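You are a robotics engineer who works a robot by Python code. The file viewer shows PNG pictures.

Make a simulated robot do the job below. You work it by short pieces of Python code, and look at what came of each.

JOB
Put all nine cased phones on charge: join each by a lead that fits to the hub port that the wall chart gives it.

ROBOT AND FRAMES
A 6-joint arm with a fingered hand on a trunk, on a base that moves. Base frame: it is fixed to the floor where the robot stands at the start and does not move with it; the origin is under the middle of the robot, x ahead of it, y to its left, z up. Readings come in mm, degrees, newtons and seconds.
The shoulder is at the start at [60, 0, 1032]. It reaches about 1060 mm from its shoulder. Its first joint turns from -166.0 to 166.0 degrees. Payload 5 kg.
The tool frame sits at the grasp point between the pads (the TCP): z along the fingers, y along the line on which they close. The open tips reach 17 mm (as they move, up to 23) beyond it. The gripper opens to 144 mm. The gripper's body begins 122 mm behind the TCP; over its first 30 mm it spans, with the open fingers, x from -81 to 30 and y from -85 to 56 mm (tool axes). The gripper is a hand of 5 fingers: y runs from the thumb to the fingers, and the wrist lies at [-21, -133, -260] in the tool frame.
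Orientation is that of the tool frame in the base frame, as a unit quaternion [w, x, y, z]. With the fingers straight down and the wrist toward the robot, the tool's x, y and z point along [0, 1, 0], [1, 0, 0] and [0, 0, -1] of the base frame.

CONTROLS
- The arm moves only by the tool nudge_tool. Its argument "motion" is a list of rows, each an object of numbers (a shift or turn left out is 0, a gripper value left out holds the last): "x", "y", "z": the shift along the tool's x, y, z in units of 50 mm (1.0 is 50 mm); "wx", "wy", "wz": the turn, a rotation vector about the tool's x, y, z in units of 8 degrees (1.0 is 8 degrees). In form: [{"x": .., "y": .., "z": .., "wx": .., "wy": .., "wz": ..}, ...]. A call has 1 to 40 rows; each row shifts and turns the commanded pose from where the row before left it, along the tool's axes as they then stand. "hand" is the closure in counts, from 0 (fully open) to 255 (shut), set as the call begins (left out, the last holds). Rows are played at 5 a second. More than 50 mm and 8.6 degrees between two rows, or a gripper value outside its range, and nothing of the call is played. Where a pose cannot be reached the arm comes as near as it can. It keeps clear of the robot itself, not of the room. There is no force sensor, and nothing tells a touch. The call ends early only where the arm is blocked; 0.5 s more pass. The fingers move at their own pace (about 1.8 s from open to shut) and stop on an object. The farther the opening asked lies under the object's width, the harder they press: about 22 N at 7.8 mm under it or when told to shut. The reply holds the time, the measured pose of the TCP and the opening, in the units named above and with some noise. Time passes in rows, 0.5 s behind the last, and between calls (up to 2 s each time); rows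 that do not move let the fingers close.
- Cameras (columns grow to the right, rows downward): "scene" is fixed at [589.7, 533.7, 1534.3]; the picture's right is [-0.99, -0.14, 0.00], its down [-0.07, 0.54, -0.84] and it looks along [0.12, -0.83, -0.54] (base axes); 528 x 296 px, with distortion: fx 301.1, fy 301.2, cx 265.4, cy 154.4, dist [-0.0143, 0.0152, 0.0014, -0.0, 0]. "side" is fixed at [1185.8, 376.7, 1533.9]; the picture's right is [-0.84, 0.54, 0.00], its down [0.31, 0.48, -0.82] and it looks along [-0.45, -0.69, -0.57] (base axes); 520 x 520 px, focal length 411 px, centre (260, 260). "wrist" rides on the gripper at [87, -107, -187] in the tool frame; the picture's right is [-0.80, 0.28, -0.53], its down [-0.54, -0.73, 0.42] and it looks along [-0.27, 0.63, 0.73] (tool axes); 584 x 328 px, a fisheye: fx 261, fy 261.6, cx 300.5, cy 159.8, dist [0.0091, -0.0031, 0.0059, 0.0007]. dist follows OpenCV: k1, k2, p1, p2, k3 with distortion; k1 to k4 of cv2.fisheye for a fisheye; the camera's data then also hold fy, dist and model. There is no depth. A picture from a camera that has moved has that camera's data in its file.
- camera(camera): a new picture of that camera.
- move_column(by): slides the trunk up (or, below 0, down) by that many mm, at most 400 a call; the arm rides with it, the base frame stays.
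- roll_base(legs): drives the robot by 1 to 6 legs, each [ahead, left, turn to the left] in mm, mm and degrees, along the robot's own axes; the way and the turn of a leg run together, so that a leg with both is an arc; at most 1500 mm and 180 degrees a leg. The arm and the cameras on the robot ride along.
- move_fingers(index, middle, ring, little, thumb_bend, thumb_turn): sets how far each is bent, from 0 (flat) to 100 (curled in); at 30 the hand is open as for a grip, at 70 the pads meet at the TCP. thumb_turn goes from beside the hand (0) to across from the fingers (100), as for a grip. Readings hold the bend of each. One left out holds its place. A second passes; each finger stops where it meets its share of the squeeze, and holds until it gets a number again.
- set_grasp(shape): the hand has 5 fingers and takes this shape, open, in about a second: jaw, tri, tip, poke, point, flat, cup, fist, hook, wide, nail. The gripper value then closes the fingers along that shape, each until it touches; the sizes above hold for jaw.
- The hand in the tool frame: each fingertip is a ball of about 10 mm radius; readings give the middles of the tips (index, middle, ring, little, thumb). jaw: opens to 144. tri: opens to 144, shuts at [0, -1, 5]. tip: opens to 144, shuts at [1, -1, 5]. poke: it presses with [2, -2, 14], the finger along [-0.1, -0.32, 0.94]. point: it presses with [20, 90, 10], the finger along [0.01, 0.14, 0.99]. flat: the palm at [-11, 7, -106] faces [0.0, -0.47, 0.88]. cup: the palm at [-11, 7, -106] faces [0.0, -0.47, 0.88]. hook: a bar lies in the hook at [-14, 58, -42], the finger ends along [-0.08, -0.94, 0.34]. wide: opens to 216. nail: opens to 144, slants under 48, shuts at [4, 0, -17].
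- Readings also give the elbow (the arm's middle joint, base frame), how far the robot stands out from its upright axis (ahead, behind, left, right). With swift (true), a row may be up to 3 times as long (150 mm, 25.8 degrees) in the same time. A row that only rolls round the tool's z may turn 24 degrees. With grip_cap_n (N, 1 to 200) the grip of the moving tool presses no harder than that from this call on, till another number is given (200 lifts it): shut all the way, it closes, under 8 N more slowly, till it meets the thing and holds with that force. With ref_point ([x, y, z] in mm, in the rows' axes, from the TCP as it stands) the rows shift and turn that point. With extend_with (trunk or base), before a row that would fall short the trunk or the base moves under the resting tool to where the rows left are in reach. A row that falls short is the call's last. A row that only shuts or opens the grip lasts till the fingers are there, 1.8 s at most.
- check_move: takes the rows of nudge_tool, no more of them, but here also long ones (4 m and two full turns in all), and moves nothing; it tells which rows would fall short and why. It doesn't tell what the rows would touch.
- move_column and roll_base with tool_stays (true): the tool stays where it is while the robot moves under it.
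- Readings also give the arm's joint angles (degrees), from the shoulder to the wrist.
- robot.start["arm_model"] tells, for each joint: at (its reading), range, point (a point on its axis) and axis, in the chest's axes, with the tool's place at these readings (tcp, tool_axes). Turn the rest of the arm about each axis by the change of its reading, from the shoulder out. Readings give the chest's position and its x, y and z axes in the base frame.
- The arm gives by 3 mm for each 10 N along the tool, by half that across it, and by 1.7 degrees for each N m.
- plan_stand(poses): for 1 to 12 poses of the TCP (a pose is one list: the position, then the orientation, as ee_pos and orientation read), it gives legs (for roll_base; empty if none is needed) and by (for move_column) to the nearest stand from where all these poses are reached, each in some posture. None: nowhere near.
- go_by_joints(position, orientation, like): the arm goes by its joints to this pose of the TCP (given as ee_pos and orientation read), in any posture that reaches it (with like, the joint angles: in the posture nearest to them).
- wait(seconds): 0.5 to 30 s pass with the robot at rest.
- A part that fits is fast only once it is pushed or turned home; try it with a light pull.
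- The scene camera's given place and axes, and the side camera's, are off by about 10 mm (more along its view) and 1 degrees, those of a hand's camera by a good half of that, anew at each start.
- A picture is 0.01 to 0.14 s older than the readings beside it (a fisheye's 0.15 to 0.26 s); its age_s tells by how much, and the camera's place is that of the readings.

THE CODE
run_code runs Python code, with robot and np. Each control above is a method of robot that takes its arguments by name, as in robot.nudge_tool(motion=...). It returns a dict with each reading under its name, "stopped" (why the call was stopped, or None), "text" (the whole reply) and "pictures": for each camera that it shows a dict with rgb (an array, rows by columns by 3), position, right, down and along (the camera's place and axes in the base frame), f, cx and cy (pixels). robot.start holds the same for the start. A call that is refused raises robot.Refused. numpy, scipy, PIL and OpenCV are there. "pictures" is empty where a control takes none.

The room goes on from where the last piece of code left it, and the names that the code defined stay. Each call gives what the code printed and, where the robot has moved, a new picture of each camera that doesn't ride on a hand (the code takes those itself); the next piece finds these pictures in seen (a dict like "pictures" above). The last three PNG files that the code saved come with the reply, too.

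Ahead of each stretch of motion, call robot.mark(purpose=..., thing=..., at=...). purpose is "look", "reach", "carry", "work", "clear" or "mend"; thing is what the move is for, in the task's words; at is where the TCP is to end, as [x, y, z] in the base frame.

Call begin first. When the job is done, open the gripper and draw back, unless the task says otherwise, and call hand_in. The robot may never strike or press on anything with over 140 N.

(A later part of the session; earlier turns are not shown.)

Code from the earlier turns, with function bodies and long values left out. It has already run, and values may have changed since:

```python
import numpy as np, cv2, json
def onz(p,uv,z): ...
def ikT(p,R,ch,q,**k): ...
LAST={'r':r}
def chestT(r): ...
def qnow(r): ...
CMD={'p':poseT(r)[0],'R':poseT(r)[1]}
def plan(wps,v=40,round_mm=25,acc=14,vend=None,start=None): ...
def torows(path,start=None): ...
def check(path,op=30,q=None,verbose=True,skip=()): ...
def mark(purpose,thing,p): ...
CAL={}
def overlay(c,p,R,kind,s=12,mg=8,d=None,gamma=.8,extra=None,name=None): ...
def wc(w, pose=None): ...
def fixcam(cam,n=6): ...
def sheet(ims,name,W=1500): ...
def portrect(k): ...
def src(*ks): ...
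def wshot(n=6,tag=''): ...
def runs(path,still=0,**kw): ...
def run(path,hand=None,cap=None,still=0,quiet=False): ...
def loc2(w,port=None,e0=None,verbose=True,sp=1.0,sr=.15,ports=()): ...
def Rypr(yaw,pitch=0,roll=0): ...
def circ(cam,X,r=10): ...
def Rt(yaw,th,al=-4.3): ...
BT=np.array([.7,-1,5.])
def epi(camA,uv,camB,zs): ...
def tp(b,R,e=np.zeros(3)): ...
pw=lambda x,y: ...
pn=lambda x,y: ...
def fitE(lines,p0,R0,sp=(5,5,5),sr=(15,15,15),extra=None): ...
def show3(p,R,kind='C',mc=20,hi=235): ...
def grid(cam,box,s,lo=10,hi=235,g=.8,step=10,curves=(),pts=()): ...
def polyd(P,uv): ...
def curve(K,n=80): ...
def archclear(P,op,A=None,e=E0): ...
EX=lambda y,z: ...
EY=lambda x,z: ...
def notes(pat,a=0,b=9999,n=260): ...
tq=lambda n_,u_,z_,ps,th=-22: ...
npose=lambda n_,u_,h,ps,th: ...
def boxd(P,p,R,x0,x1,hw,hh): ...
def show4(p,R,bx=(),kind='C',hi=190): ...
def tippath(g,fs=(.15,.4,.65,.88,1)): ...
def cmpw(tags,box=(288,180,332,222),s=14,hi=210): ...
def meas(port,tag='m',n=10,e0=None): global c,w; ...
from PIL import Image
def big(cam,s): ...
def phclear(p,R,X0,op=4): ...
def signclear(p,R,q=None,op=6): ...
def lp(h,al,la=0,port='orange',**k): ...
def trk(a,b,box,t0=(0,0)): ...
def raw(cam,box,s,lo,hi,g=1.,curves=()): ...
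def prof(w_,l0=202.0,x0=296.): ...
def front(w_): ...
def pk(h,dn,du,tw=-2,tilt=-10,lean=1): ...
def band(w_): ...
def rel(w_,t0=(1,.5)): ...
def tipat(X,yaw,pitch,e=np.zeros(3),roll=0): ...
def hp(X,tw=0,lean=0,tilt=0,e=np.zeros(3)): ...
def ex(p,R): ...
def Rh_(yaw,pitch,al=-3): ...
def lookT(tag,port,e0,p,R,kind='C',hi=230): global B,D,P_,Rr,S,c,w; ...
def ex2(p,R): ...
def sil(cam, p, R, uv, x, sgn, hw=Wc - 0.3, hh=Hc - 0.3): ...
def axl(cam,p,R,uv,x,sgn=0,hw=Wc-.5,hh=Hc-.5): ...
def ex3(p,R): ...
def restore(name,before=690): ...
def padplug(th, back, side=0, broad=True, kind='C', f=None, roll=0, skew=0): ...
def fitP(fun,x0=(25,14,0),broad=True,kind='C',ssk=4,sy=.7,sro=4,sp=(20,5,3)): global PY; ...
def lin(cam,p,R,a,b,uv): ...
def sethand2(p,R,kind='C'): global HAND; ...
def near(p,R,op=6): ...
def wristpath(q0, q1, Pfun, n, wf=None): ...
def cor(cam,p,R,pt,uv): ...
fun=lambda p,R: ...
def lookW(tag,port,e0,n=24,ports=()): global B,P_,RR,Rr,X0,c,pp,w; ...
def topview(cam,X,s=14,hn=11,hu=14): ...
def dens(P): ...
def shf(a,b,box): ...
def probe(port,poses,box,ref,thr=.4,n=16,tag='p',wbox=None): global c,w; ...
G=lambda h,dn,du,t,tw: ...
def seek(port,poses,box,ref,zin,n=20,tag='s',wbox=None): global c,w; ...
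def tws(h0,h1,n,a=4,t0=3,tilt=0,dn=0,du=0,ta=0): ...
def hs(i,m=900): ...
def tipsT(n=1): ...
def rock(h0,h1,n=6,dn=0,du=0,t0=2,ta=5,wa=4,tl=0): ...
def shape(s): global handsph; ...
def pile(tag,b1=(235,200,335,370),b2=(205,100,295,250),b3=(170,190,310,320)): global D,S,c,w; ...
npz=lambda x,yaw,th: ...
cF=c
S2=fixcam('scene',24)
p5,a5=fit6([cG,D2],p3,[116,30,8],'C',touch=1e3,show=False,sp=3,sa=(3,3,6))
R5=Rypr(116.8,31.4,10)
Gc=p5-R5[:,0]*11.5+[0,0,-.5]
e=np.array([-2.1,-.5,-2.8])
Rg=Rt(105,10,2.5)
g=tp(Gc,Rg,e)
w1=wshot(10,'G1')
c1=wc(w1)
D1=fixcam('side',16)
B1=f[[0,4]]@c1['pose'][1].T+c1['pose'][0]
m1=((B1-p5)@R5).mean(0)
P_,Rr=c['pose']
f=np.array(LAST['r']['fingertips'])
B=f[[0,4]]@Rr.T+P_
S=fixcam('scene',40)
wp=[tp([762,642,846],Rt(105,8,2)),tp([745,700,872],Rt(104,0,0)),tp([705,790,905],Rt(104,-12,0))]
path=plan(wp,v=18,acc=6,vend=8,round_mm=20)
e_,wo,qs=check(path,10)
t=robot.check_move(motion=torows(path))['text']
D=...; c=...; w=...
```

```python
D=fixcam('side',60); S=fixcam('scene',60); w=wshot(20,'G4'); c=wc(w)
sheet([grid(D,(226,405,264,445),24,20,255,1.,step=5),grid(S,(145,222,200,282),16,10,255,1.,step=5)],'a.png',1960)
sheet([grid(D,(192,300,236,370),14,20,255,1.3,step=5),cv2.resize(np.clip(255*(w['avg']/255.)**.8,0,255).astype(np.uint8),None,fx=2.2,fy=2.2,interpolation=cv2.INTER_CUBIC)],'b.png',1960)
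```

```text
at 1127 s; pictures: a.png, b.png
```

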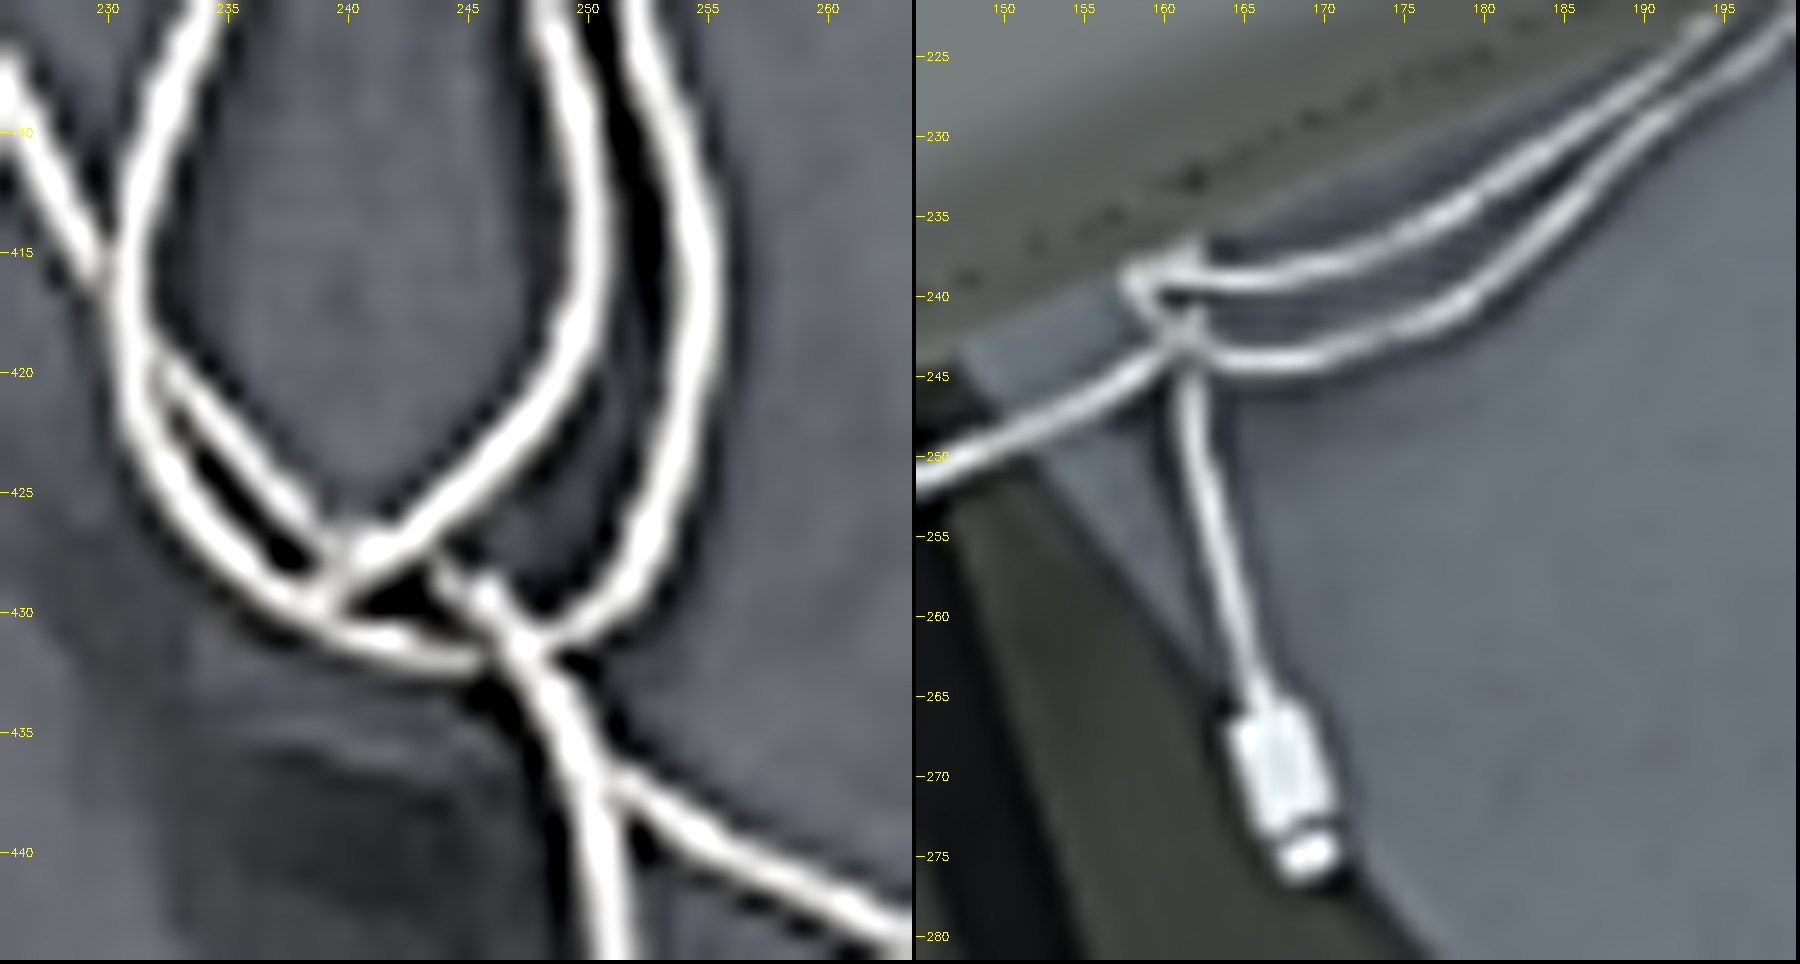

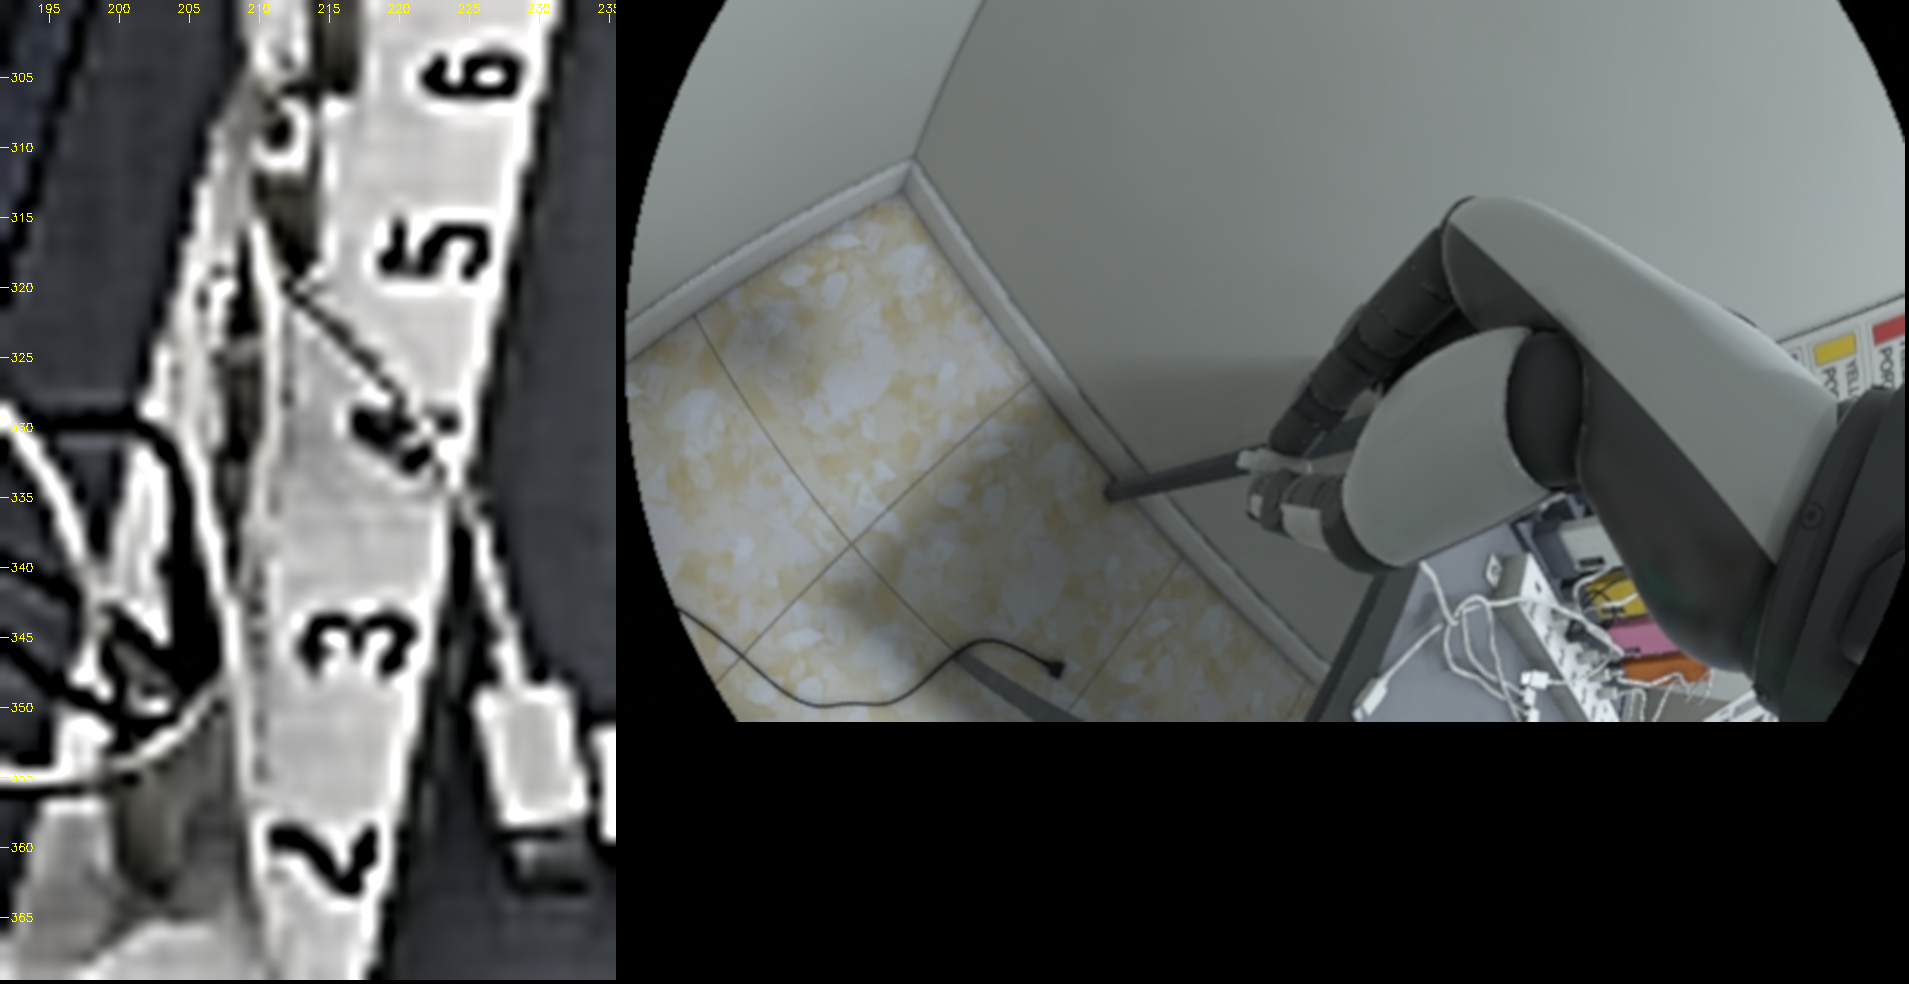

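```python
wp=[tp([715,720,960],Rt(102,-5,0)),tp([725,560,1100],Rt(98,5,0)),tp([722,440,1210],Rt(95,10,0)),tp([720,430,1262],Rt(95,10,0))]
path=plan(wp,v=34,acc=8,vend=8,round_mm=50); e_,wo,qs=check(path,10); t=robot.check_move(motion=torows(path))['text']; print(t[:60])
mark('mend','two leads hooked in the black phone\'s lead: shake them off over the table',wp[-1][0]); run(path,cap=16,still=3,quiet=True)
def pile(tag,b1=(195,215,325,440),b2=(140,90,260,265)):
    global w,c,D,S
    w=wshot(10,tag); c=wc(w); D=fixcam('side',20); S=fixcam('scene',20); print(LAST['r']['gripper_width'],LAST['r']['fingertips'][0],LAST['r']['fingertips'][4])
    sheet([grid(D,b1,5,step=20),grid(S,b2,6,step=20),grid(c,(265,185,335,240),7,step=10)],'a.png',1960)
pile('H0')
```

```text
rows 19 ikerr 0.0 qend [ 12.  -8.  84. -26.  77.   2.] qmin [-24.  -8.  64. -59.  57.   2.] qmax [ 12.  43.  96. -25.  77.  44.] dq [3. 5. 5. 3. 4. 4.]
  clear {}
every row is in reach
fingertips at the last pose, as now be
7.4 [0.5, 11.9, 5.6] [1.1, -16.3, 4.1]
at 1136 s; pictures: scene, side, a.png
```

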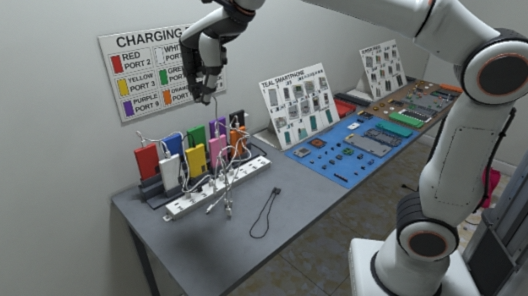

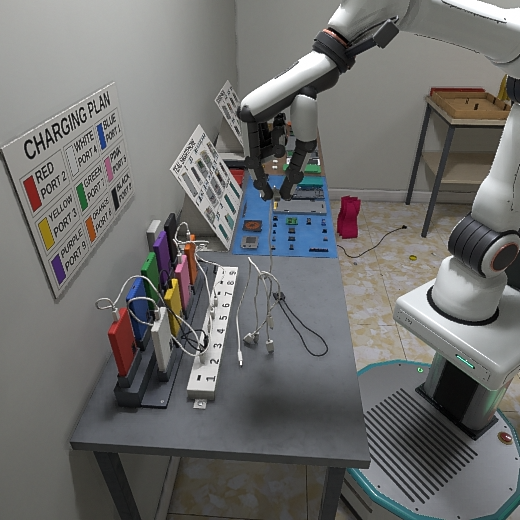

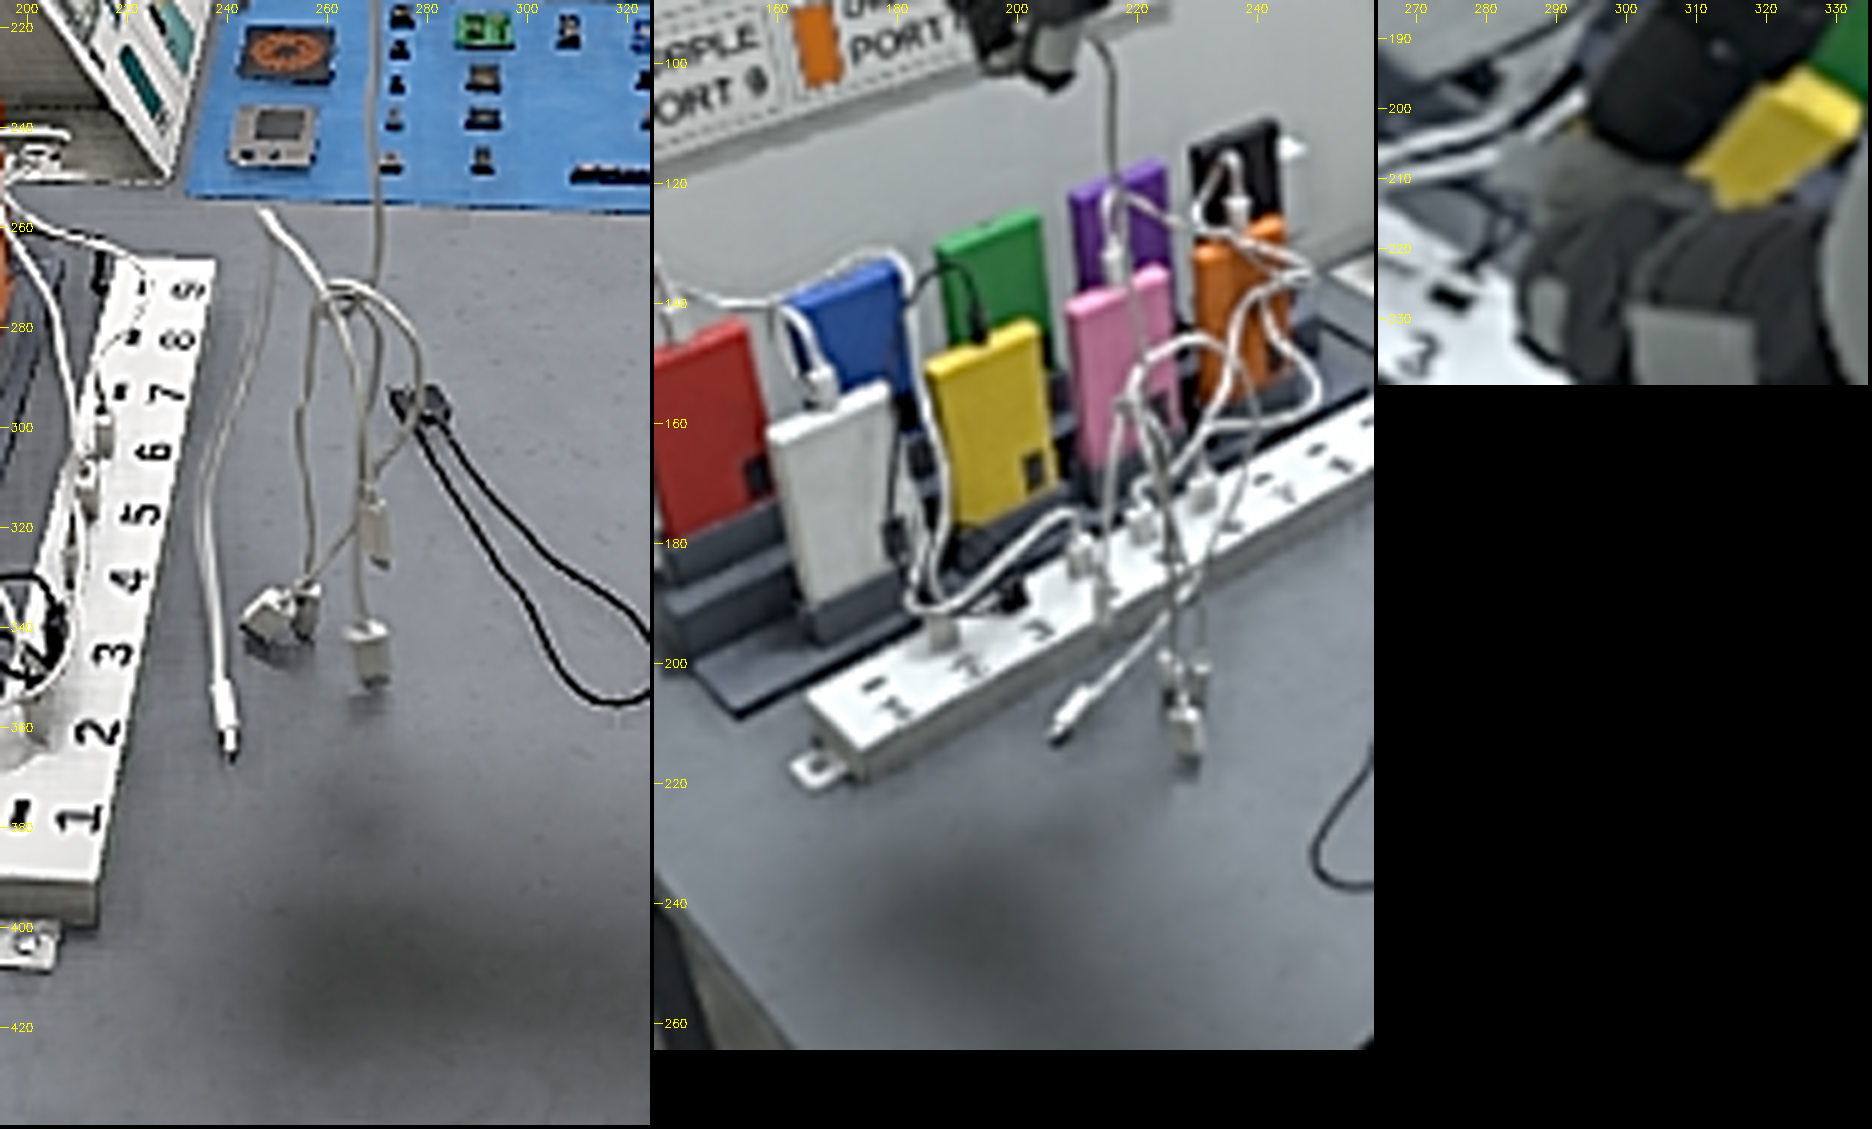

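```python
p0,R0=CMD['p'].copy(),CMD['R'].copy(); zs=[]
for i in range(8): zs+=[-25+4*i,85+4*i,30+4*i]
path=[(p0+[0,0,z],R0) for z in zs]+[(p0+[0,0,60],R0)]; check(path,10)
runs(path,still=4,swift=True); pile('H1')
```

```text
rows 25 ikerr 0.0 qend [ 12.  -3.  71. -31.  89.  -3.] qmin [ 12.  -8.  55. -36.  73.  -9.] qmax [ 12.   3.  89. -25. 101.   4.] dq [ 0. 10. 28.  9. 23. 11.]
  clear {}
t 1144.1 at [ 720.95  428.56 1324.4 ] err [-0.18  0.02 -2.4 ] w 8.6 tips [2.5, 12.2, 5.2] [1.1, -16.3, 4.1] q [ 12.  -3.  71. -31.  89.  -3.]
8.6 [2.5, 12.2, 5.2] [1.1, -16.3, 4.1]
at 1145 s; pictures: scene, side, a.png
```

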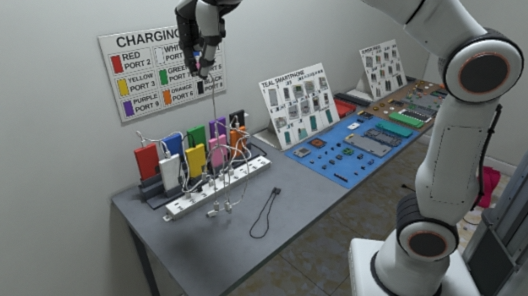

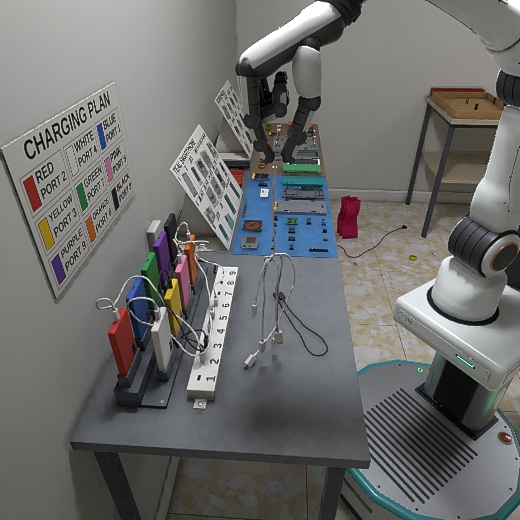

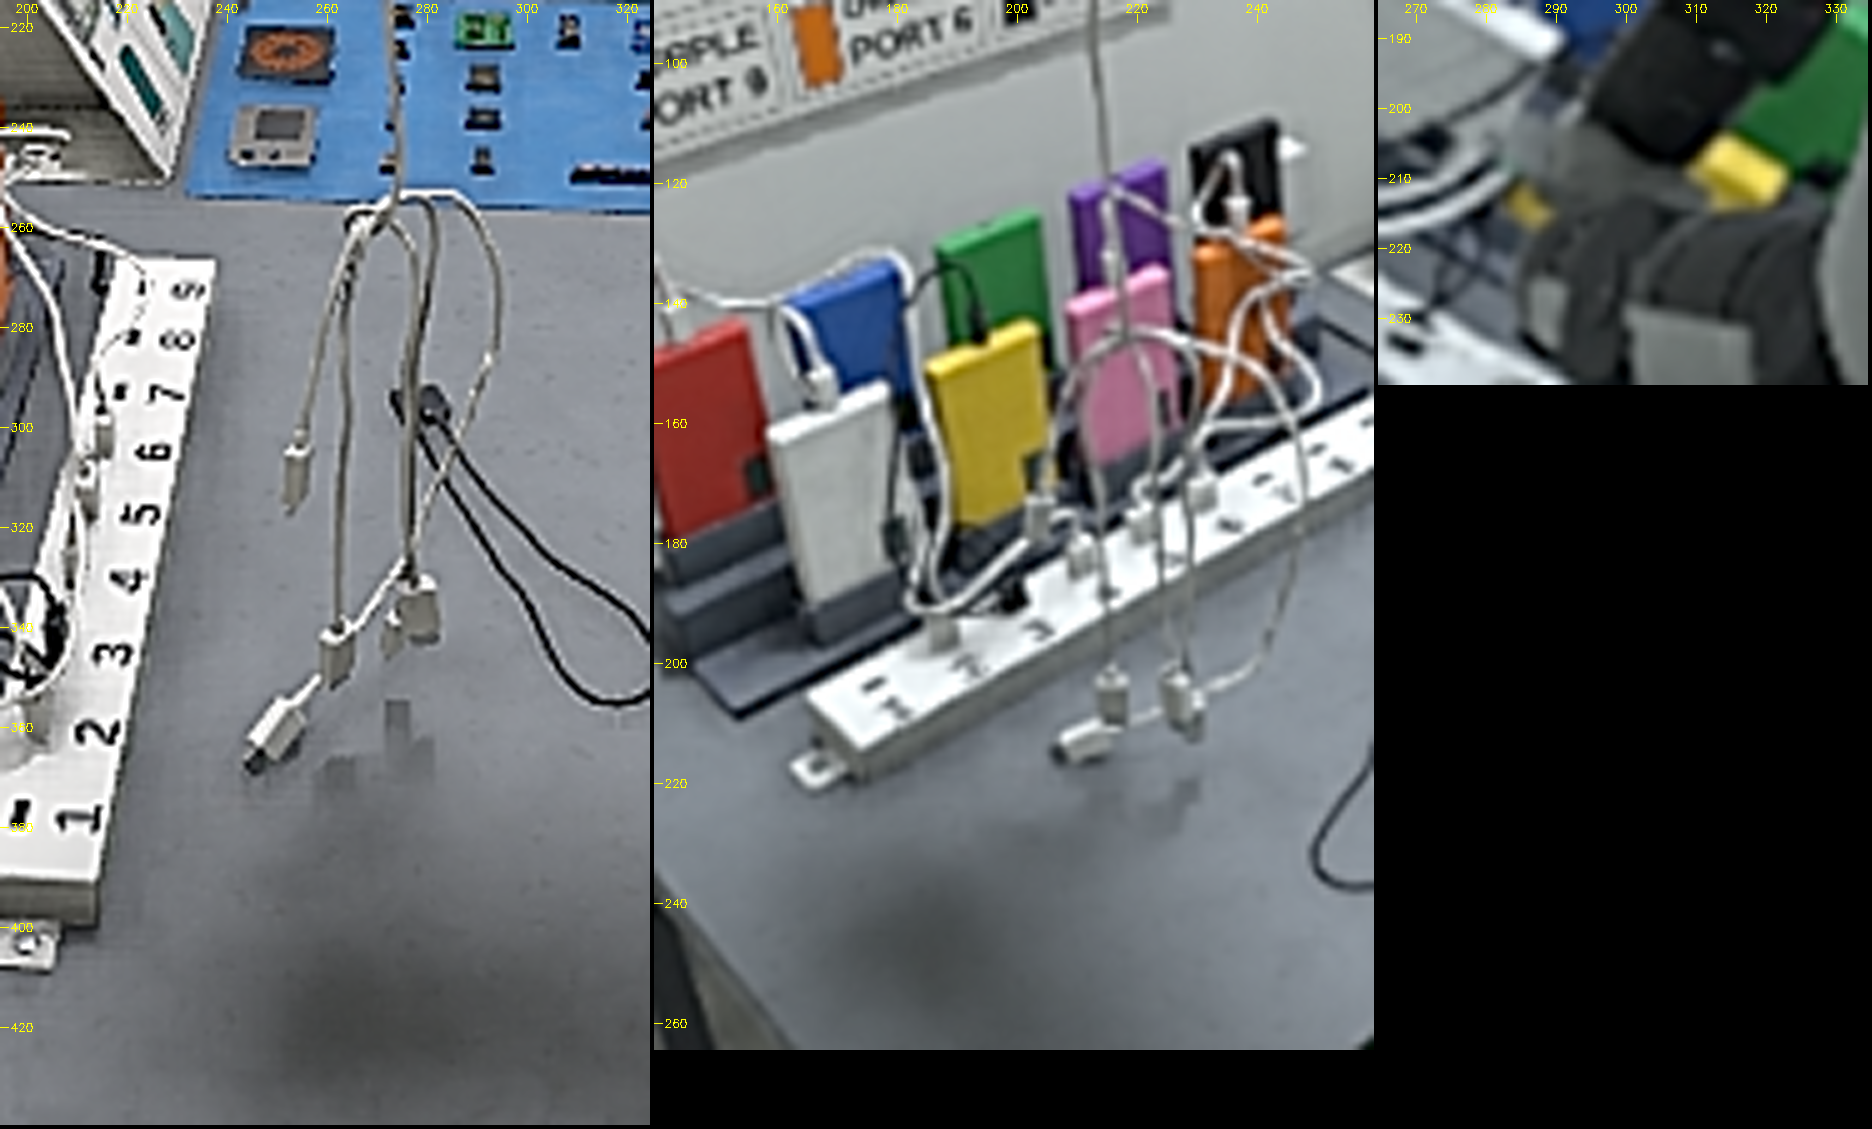

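```python
print(robot.start['arm_model'] if False else [ (j['range']) for j in robot.start['arm_model']['joints']] if 'joints' in robot.start['arm_model'] else list(robot.start['arm_model'].keys()))
X0=CAL['X']['black']; ch=chestT(LAST['r']); gF=tp(X0+[-3,-3,42],Rh_(0,41,-3))
for qg in([30,20,90,-120,-50,100],[30,20,90,60,50,-80],[30,20,90,-10,60,-60],[40,0,110,-150,-40,120]):
    q,e_,_=ikT(*gF,ch,np.array(qg,float)); print(q.round(0),round(e_,1))
wp=[tp([700,250,1335],Rt(120,8,0)),tp([690,95,1325],Rt(150,4,0)),tp([770,75,1250],Rt(172,-12,-2)),tp([880,70,1150],Rt(180,-35,-3)),tp([975,85,1095],Rt(180,-47,-3)),gF]
path=plan(wp,v=34,acc=8,vend=6,round_mm=50); e_,wo,qs=check(path,10); print(qs[::2].round(0)); print(robot.check_move(motion=torows(path))['text'][:300]); print([signclear(*g) for g in path[-8::2]]); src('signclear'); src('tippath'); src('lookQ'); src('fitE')
```

```text
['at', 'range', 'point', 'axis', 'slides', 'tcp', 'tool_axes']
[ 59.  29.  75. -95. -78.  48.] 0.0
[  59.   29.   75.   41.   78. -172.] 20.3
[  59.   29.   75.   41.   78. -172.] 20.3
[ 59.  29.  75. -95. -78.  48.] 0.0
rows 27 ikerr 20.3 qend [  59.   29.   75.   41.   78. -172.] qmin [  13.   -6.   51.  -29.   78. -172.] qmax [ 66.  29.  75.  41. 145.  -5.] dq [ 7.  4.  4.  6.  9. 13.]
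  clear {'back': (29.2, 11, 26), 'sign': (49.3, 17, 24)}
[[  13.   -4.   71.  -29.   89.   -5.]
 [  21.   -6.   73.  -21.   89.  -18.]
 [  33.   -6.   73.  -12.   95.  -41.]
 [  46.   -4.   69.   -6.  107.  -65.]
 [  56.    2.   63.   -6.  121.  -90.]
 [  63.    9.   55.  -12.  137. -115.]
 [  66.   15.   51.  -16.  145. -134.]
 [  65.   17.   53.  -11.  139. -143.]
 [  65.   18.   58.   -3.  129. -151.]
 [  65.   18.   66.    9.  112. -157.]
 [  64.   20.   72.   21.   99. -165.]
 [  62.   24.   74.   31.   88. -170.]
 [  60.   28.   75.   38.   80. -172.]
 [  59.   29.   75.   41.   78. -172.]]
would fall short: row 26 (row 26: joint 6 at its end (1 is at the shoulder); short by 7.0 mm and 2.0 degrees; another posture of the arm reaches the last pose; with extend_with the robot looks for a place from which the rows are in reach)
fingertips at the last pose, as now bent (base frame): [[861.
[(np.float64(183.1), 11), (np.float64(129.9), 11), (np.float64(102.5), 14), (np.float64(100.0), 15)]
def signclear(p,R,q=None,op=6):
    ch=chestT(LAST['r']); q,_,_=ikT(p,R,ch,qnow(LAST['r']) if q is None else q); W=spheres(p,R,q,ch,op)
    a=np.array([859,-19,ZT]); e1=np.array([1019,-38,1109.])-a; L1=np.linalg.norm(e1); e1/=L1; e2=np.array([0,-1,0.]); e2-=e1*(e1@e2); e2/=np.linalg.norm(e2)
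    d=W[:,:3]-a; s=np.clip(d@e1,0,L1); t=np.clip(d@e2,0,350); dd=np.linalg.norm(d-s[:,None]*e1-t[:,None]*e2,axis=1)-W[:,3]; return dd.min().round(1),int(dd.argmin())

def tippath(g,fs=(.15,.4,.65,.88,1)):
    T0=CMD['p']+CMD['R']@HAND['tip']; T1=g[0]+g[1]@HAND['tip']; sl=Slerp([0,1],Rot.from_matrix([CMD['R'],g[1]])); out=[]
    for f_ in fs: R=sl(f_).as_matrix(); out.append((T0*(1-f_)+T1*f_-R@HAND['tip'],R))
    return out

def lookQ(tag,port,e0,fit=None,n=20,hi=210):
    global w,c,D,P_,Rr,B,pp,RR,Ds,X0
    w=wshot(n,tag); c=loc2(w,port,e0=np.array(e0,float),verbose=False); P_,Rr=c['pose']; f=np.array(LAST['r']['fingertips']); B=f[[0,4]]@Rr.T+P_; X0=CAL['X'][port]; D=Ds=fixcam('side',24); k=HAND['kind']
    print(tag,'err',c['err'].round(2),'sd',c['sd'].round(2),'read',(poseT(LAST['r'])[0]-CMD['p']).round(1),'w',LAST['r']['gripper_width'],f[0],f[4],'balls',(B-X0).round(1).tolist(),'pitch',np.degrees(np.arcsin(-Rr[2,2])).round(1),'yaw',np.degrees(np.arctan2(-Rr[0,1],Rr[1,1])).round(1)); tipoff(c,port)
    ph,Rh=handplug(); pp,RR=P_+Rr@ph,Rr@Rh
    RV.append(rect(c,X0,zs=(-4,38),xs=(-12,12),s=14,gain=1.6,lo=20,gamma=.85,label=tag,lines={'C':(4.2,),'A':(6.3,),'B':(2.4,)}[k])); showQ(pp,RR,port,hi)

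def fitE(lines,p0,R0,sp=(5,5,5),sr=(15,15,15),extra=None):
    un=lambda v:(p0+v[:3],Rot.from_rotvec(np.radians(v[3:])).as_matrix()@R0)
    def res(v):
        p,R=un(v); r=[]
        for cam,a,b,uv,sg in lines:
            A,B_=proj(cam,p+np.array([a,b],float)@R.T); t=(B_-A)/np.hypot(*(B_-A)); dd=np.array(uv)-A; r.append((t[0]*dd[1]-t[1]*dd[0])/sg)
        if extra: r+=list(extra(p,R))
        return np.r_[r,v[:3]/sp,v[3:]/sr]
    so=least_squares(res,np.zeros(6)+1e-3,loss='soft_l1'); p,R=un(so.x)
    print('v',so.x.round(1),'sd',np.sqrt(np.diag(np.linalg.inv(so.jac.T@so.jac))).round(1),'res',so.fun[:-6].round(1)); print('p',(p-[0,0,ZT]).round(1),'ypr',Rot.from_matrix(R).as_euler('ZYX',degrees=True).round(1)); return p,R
at 1145 s; pictures: scene, side
```

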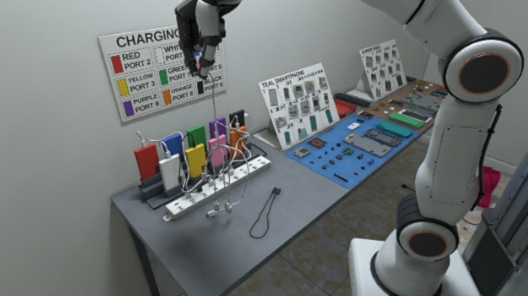

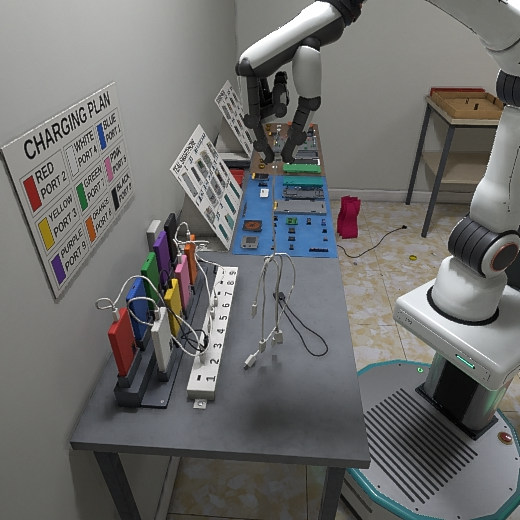

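```python
from scipy.interpolate import CubicSpline
def ypr_(R): return [round(float(x)) for x in (np.degrees(np.arctan2(R[1,2],R[0,2])),np.degrees(np.arcsin(-R[2,2])),np.degrees(np.arcsin(R[2,1])))]
wp=[tp([745,330,1370],Rt(97,-2,0)),tp([735,170,1385],Rt(100,-25,0)),tp([695,115,1345],Rt(105,-42,0))]
path1=plan(wp,v=34,acc=8,vend=14,round_mm=50); e_,wo,qs=check(path1,10); qm=qs[-1]
q1=ikT(*gF,ch,np.array([59,29,75,-95,-78,48.]))[0]
cs=CubicSpline([0,.3,.62,.85,1],[[695,115,1345],[770,105,1270],[885,95,1175],[965,92,1110],gF[0]+gF[1]@BT])
path2=wristpath(qm,q1,cs,24); path2[-1]=gF
e_,wo,qs=check(path1+path2,10); print(qs[len(path1)::3].round(0)); print([ypr_(R) for p,R in path2[::2]]); print([near(*g) for g in path2[-6::2]])
rows=torows(path1+path2); print(len(rows),max(np.linalg.norm([r.get(k,0) for k in('wx','wy','wz')]) for r in rows)); print(robot.check_move(motion=rows[:40])['text'][:200])
```

```text
rows 14 ikerr 0.0 qend [ 27. -20.  90. -54.  78. -41.] qmin [ 13. -20.  55. -54.  78. -43.] qmax [ 28.   2.  90. -31. 104.  -4.] dq [2. 5. 8. 3. 6. 6.]
  clear {}
rows 38 ikerr 0.0 qend [ 59.  29.  75. -95. -78.  48.] qmin [ 13. -28.  55. -95. -78. -43.] qmax [ 59.  29. 124. -31. 104.  48.] dq [ 4.  6.  8.  5. 10.  8.]
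  clear {'back': (29.2, 11, 37), 'sign': (54.1, 17, 35)}
[[ 27. -21.  91. -54.  78. -41.]
 [ 26. -24. 100. -57.  67. -34.]
 [ 27. -28. 113. -62.  46. -23.]
 [ 34. -26. 123. -69.  20.  -8.]
 [ 45. -15. 122. -77.  -9.   9.]
 [ 55.   1. 110. -84. -37.  25.]
 [ 59.  17.  92. -90. -60.  38.]
 [ 59.  27.  78. -94. -75.  46.]]
[[-75, 48, 0], [-71, 44, 2], [-66, 38, 4], [-61, 31, 6], [-54, 25, 7], [-47, 22, 7], [-38, 24, 6], [-28, 27, 6], [-17, 32, 6], [-7, 36, 5], [0, 39, 3], [3, 41, 2]]
[{}, {}, {}]
38 0.7245405934107488
would fall short: row 23, 24, 25, 26, 27, 28, 29, 30, 31, 32, 33, 34, 35, 36, 37 (row 23: the arm would meet the robot's body; short by 21.0 mm and 4.0 degrees; another posture of the arm reaches the
at 1145 s; pictures: scene, side
```

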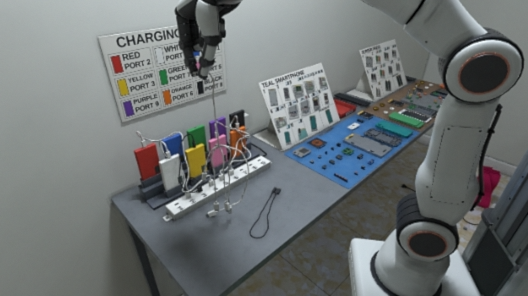

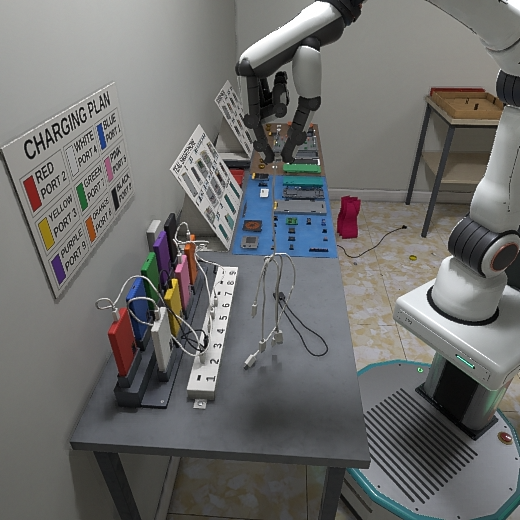

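```python
wp=[tp([745,330,1370],Rt(97,-2,0)),tp([735,170,1385],Rt(100,-22,0)),tp([705,118,1330],Rt(103,-36,0)),tp([790,108,1260],Rt(108,-48,0)),tp([880,102,1190],Rt(112,-55,0))]
path1=plan(wp,v=34,acc=8,vend=20,round_mm=50); e_,wo,qs=check(path1,10); qm=qs[-1]
cs=CubicSpline([0,.4,.75,1],[[880,102,1190],[935,92,1140],[975,90,1100],gF[0]+gF[1]@BT])
path2=wristpath(qm,q1,cs,17); path2[-1]=gF
e_,wo,qs=check(path1+path2,10); print(qs[len(path1)::3].round(0)); print([ypr_(R) for p,R in path2[::2]]); rows=torows(path1+path2); t=robot.check_move(motion=rows[:40])['text']; print(len(rows),t[:200])
if 'every row' in t and len(rows)<=40:
    mark('carry','phone plug to the black phone',tp(X0+[0,0,18],gF[1])[0]); run(path1+path2,cap=15,quiet=True); run([],still=2,quiet=True)
    w=wshot(24,'K0'); c=loc2(w,'black',verbose=True); P_,Rr=c['pose']; D=fixcam('side',24); S=fixcam('scene',20); f=np.array(LAST['r']['fingertips']); B=f[[0,4]]@Rr.T+P_; print(f[0],f[4],(B-X0).round(1))
    Image.fromarray(cv2.resize(np.clip(255*(w['avg']/255.)**.8,0,255).astype(np.uint8),None,fx=3,fy=3,interpolation=cv2.INTER_CUBIC)).save('b.png')
    sheet([grid(c,(255,185,325,235),14,10,230,.8,step=5,curves=[portrect('black')]),grid(D,(150,180,195,228),18,10,230,.8,step=5,curves=[portrect('black'),circ(D,B[0]),circ(D,B[1])]),grid(D,(150,190,330,330),6,step=20)],'a.png',1960)
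```

```text
rows 19 ikerr 0.0 qend [ 30.  -2. 101. -66.  41. -12.] qmin [ 13. -16.  55. -66.  41. -43.] qmax [ 31.   2. 101. -31. 104.  -4.] dq [ 2.  5. 10.  3.  8.  6.]
  clear {}
rows 36 ikerr 0.0 qend [ 59.  29.  75. -95. -78.  48.] qmin [ 13. -16.  55. -95. -78. -43.] qmax [ 59.  29. 112. -31. 104.  48.] dq [ 4.  5. 10.  3. 10.  6.]
  clear {'back': (29.2, 11, 35), 'sign': (54.1, 17, 33)}
[[ 30.  -2. 102. -66.  40. -12.]
 [ 34.  -3. 108. -70.  25.  -4.]
 [ 43.  -1. 112. -76.  -3.  10.]
 [ 53.   7. 105. -84. -34.  26.]
 [ 59.  20.  90. -91. -61.  40.]
 [ 59.  28.  77. -95. -76.  47.]]
[[-67, 35, 0], [-62, 33, 2], [-53, 30, 3], [-43, 29, 5], [-31, 31, 6], [-18, 34, 7], [-6, 37, 5], [1, 40, 3], [4, 41, 2]]
36 every row is in reach
fingertips at the last pose, as now bent (base frame): [[861.0, -510.0, 1070.0], [804.0, -491.0, 1138.0], [809.0, -499.0, 1162.0], [812.0, -504.0, 1180.0], [845.0, -533.0, 1070.0
loc-cmd [0.72 0.11 0.14] [-0.41  0.12  0.56] read-cmd [ 0.45 -0.91 -1.07] sd [0.41 0.29 0.32] {'redL0': 0.2, 'redL1': 0.0, 'redT': 0.6, 'blueT': -0.2, 'greenL0': 0.1, 'greenL1': 0.4, 'greenR0': 0.3, 'greenR1': 0.4, 'greenT': 0.2, 'purpleL1': 0.0, 'purpleR0': 0.4, 'purpleR1': 0.4, 'purpleT': -0.1, 'blackL0': 0.7, 'blackL1': 0.6, 'blackR0': -0.1, 'blackR1': -0.1, 'blackT': 0.2, 'whiteL0': -0.0, 'whiteL1': -0.1, 'whiteT': -0.1, 'yellowL0': -0.0, 'yellowL1': 0.0, 'yellowT': -0.3, 'pinkL0': -0.0, 'pinkL1': -0.2, 'pinkR0': 0.0, 'pinkR1': -0.4, 'pinkT': 0.1, 'orangeL0': -0.2, 'orangeL1': -0.4, 'orangeR0': -0.2, 'orangeR1': 0.0, 'h3bF': 0.4, 'h3bN': 0.2, 'h4bF': -0.1, 'h4bN': 0.0, 'h5bF': -0.0, 'h5bN': -0.9, 'h6bF': -0.3, 'h6bN': 1.0, 'hub100': -0.1, 'hub180': -0.2, 'hub260': -0.1, 'hub340': -0.3, 'hub420': -0.2} {}
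[ 2.5 13.   5.5] [  1.4 -14.7   4.6] [[ -3.8  11.1  40.8]
 [ -2.4 -16.6  41.5]]
at 1154 s; pictures: scene, side, b.png, a.png
```

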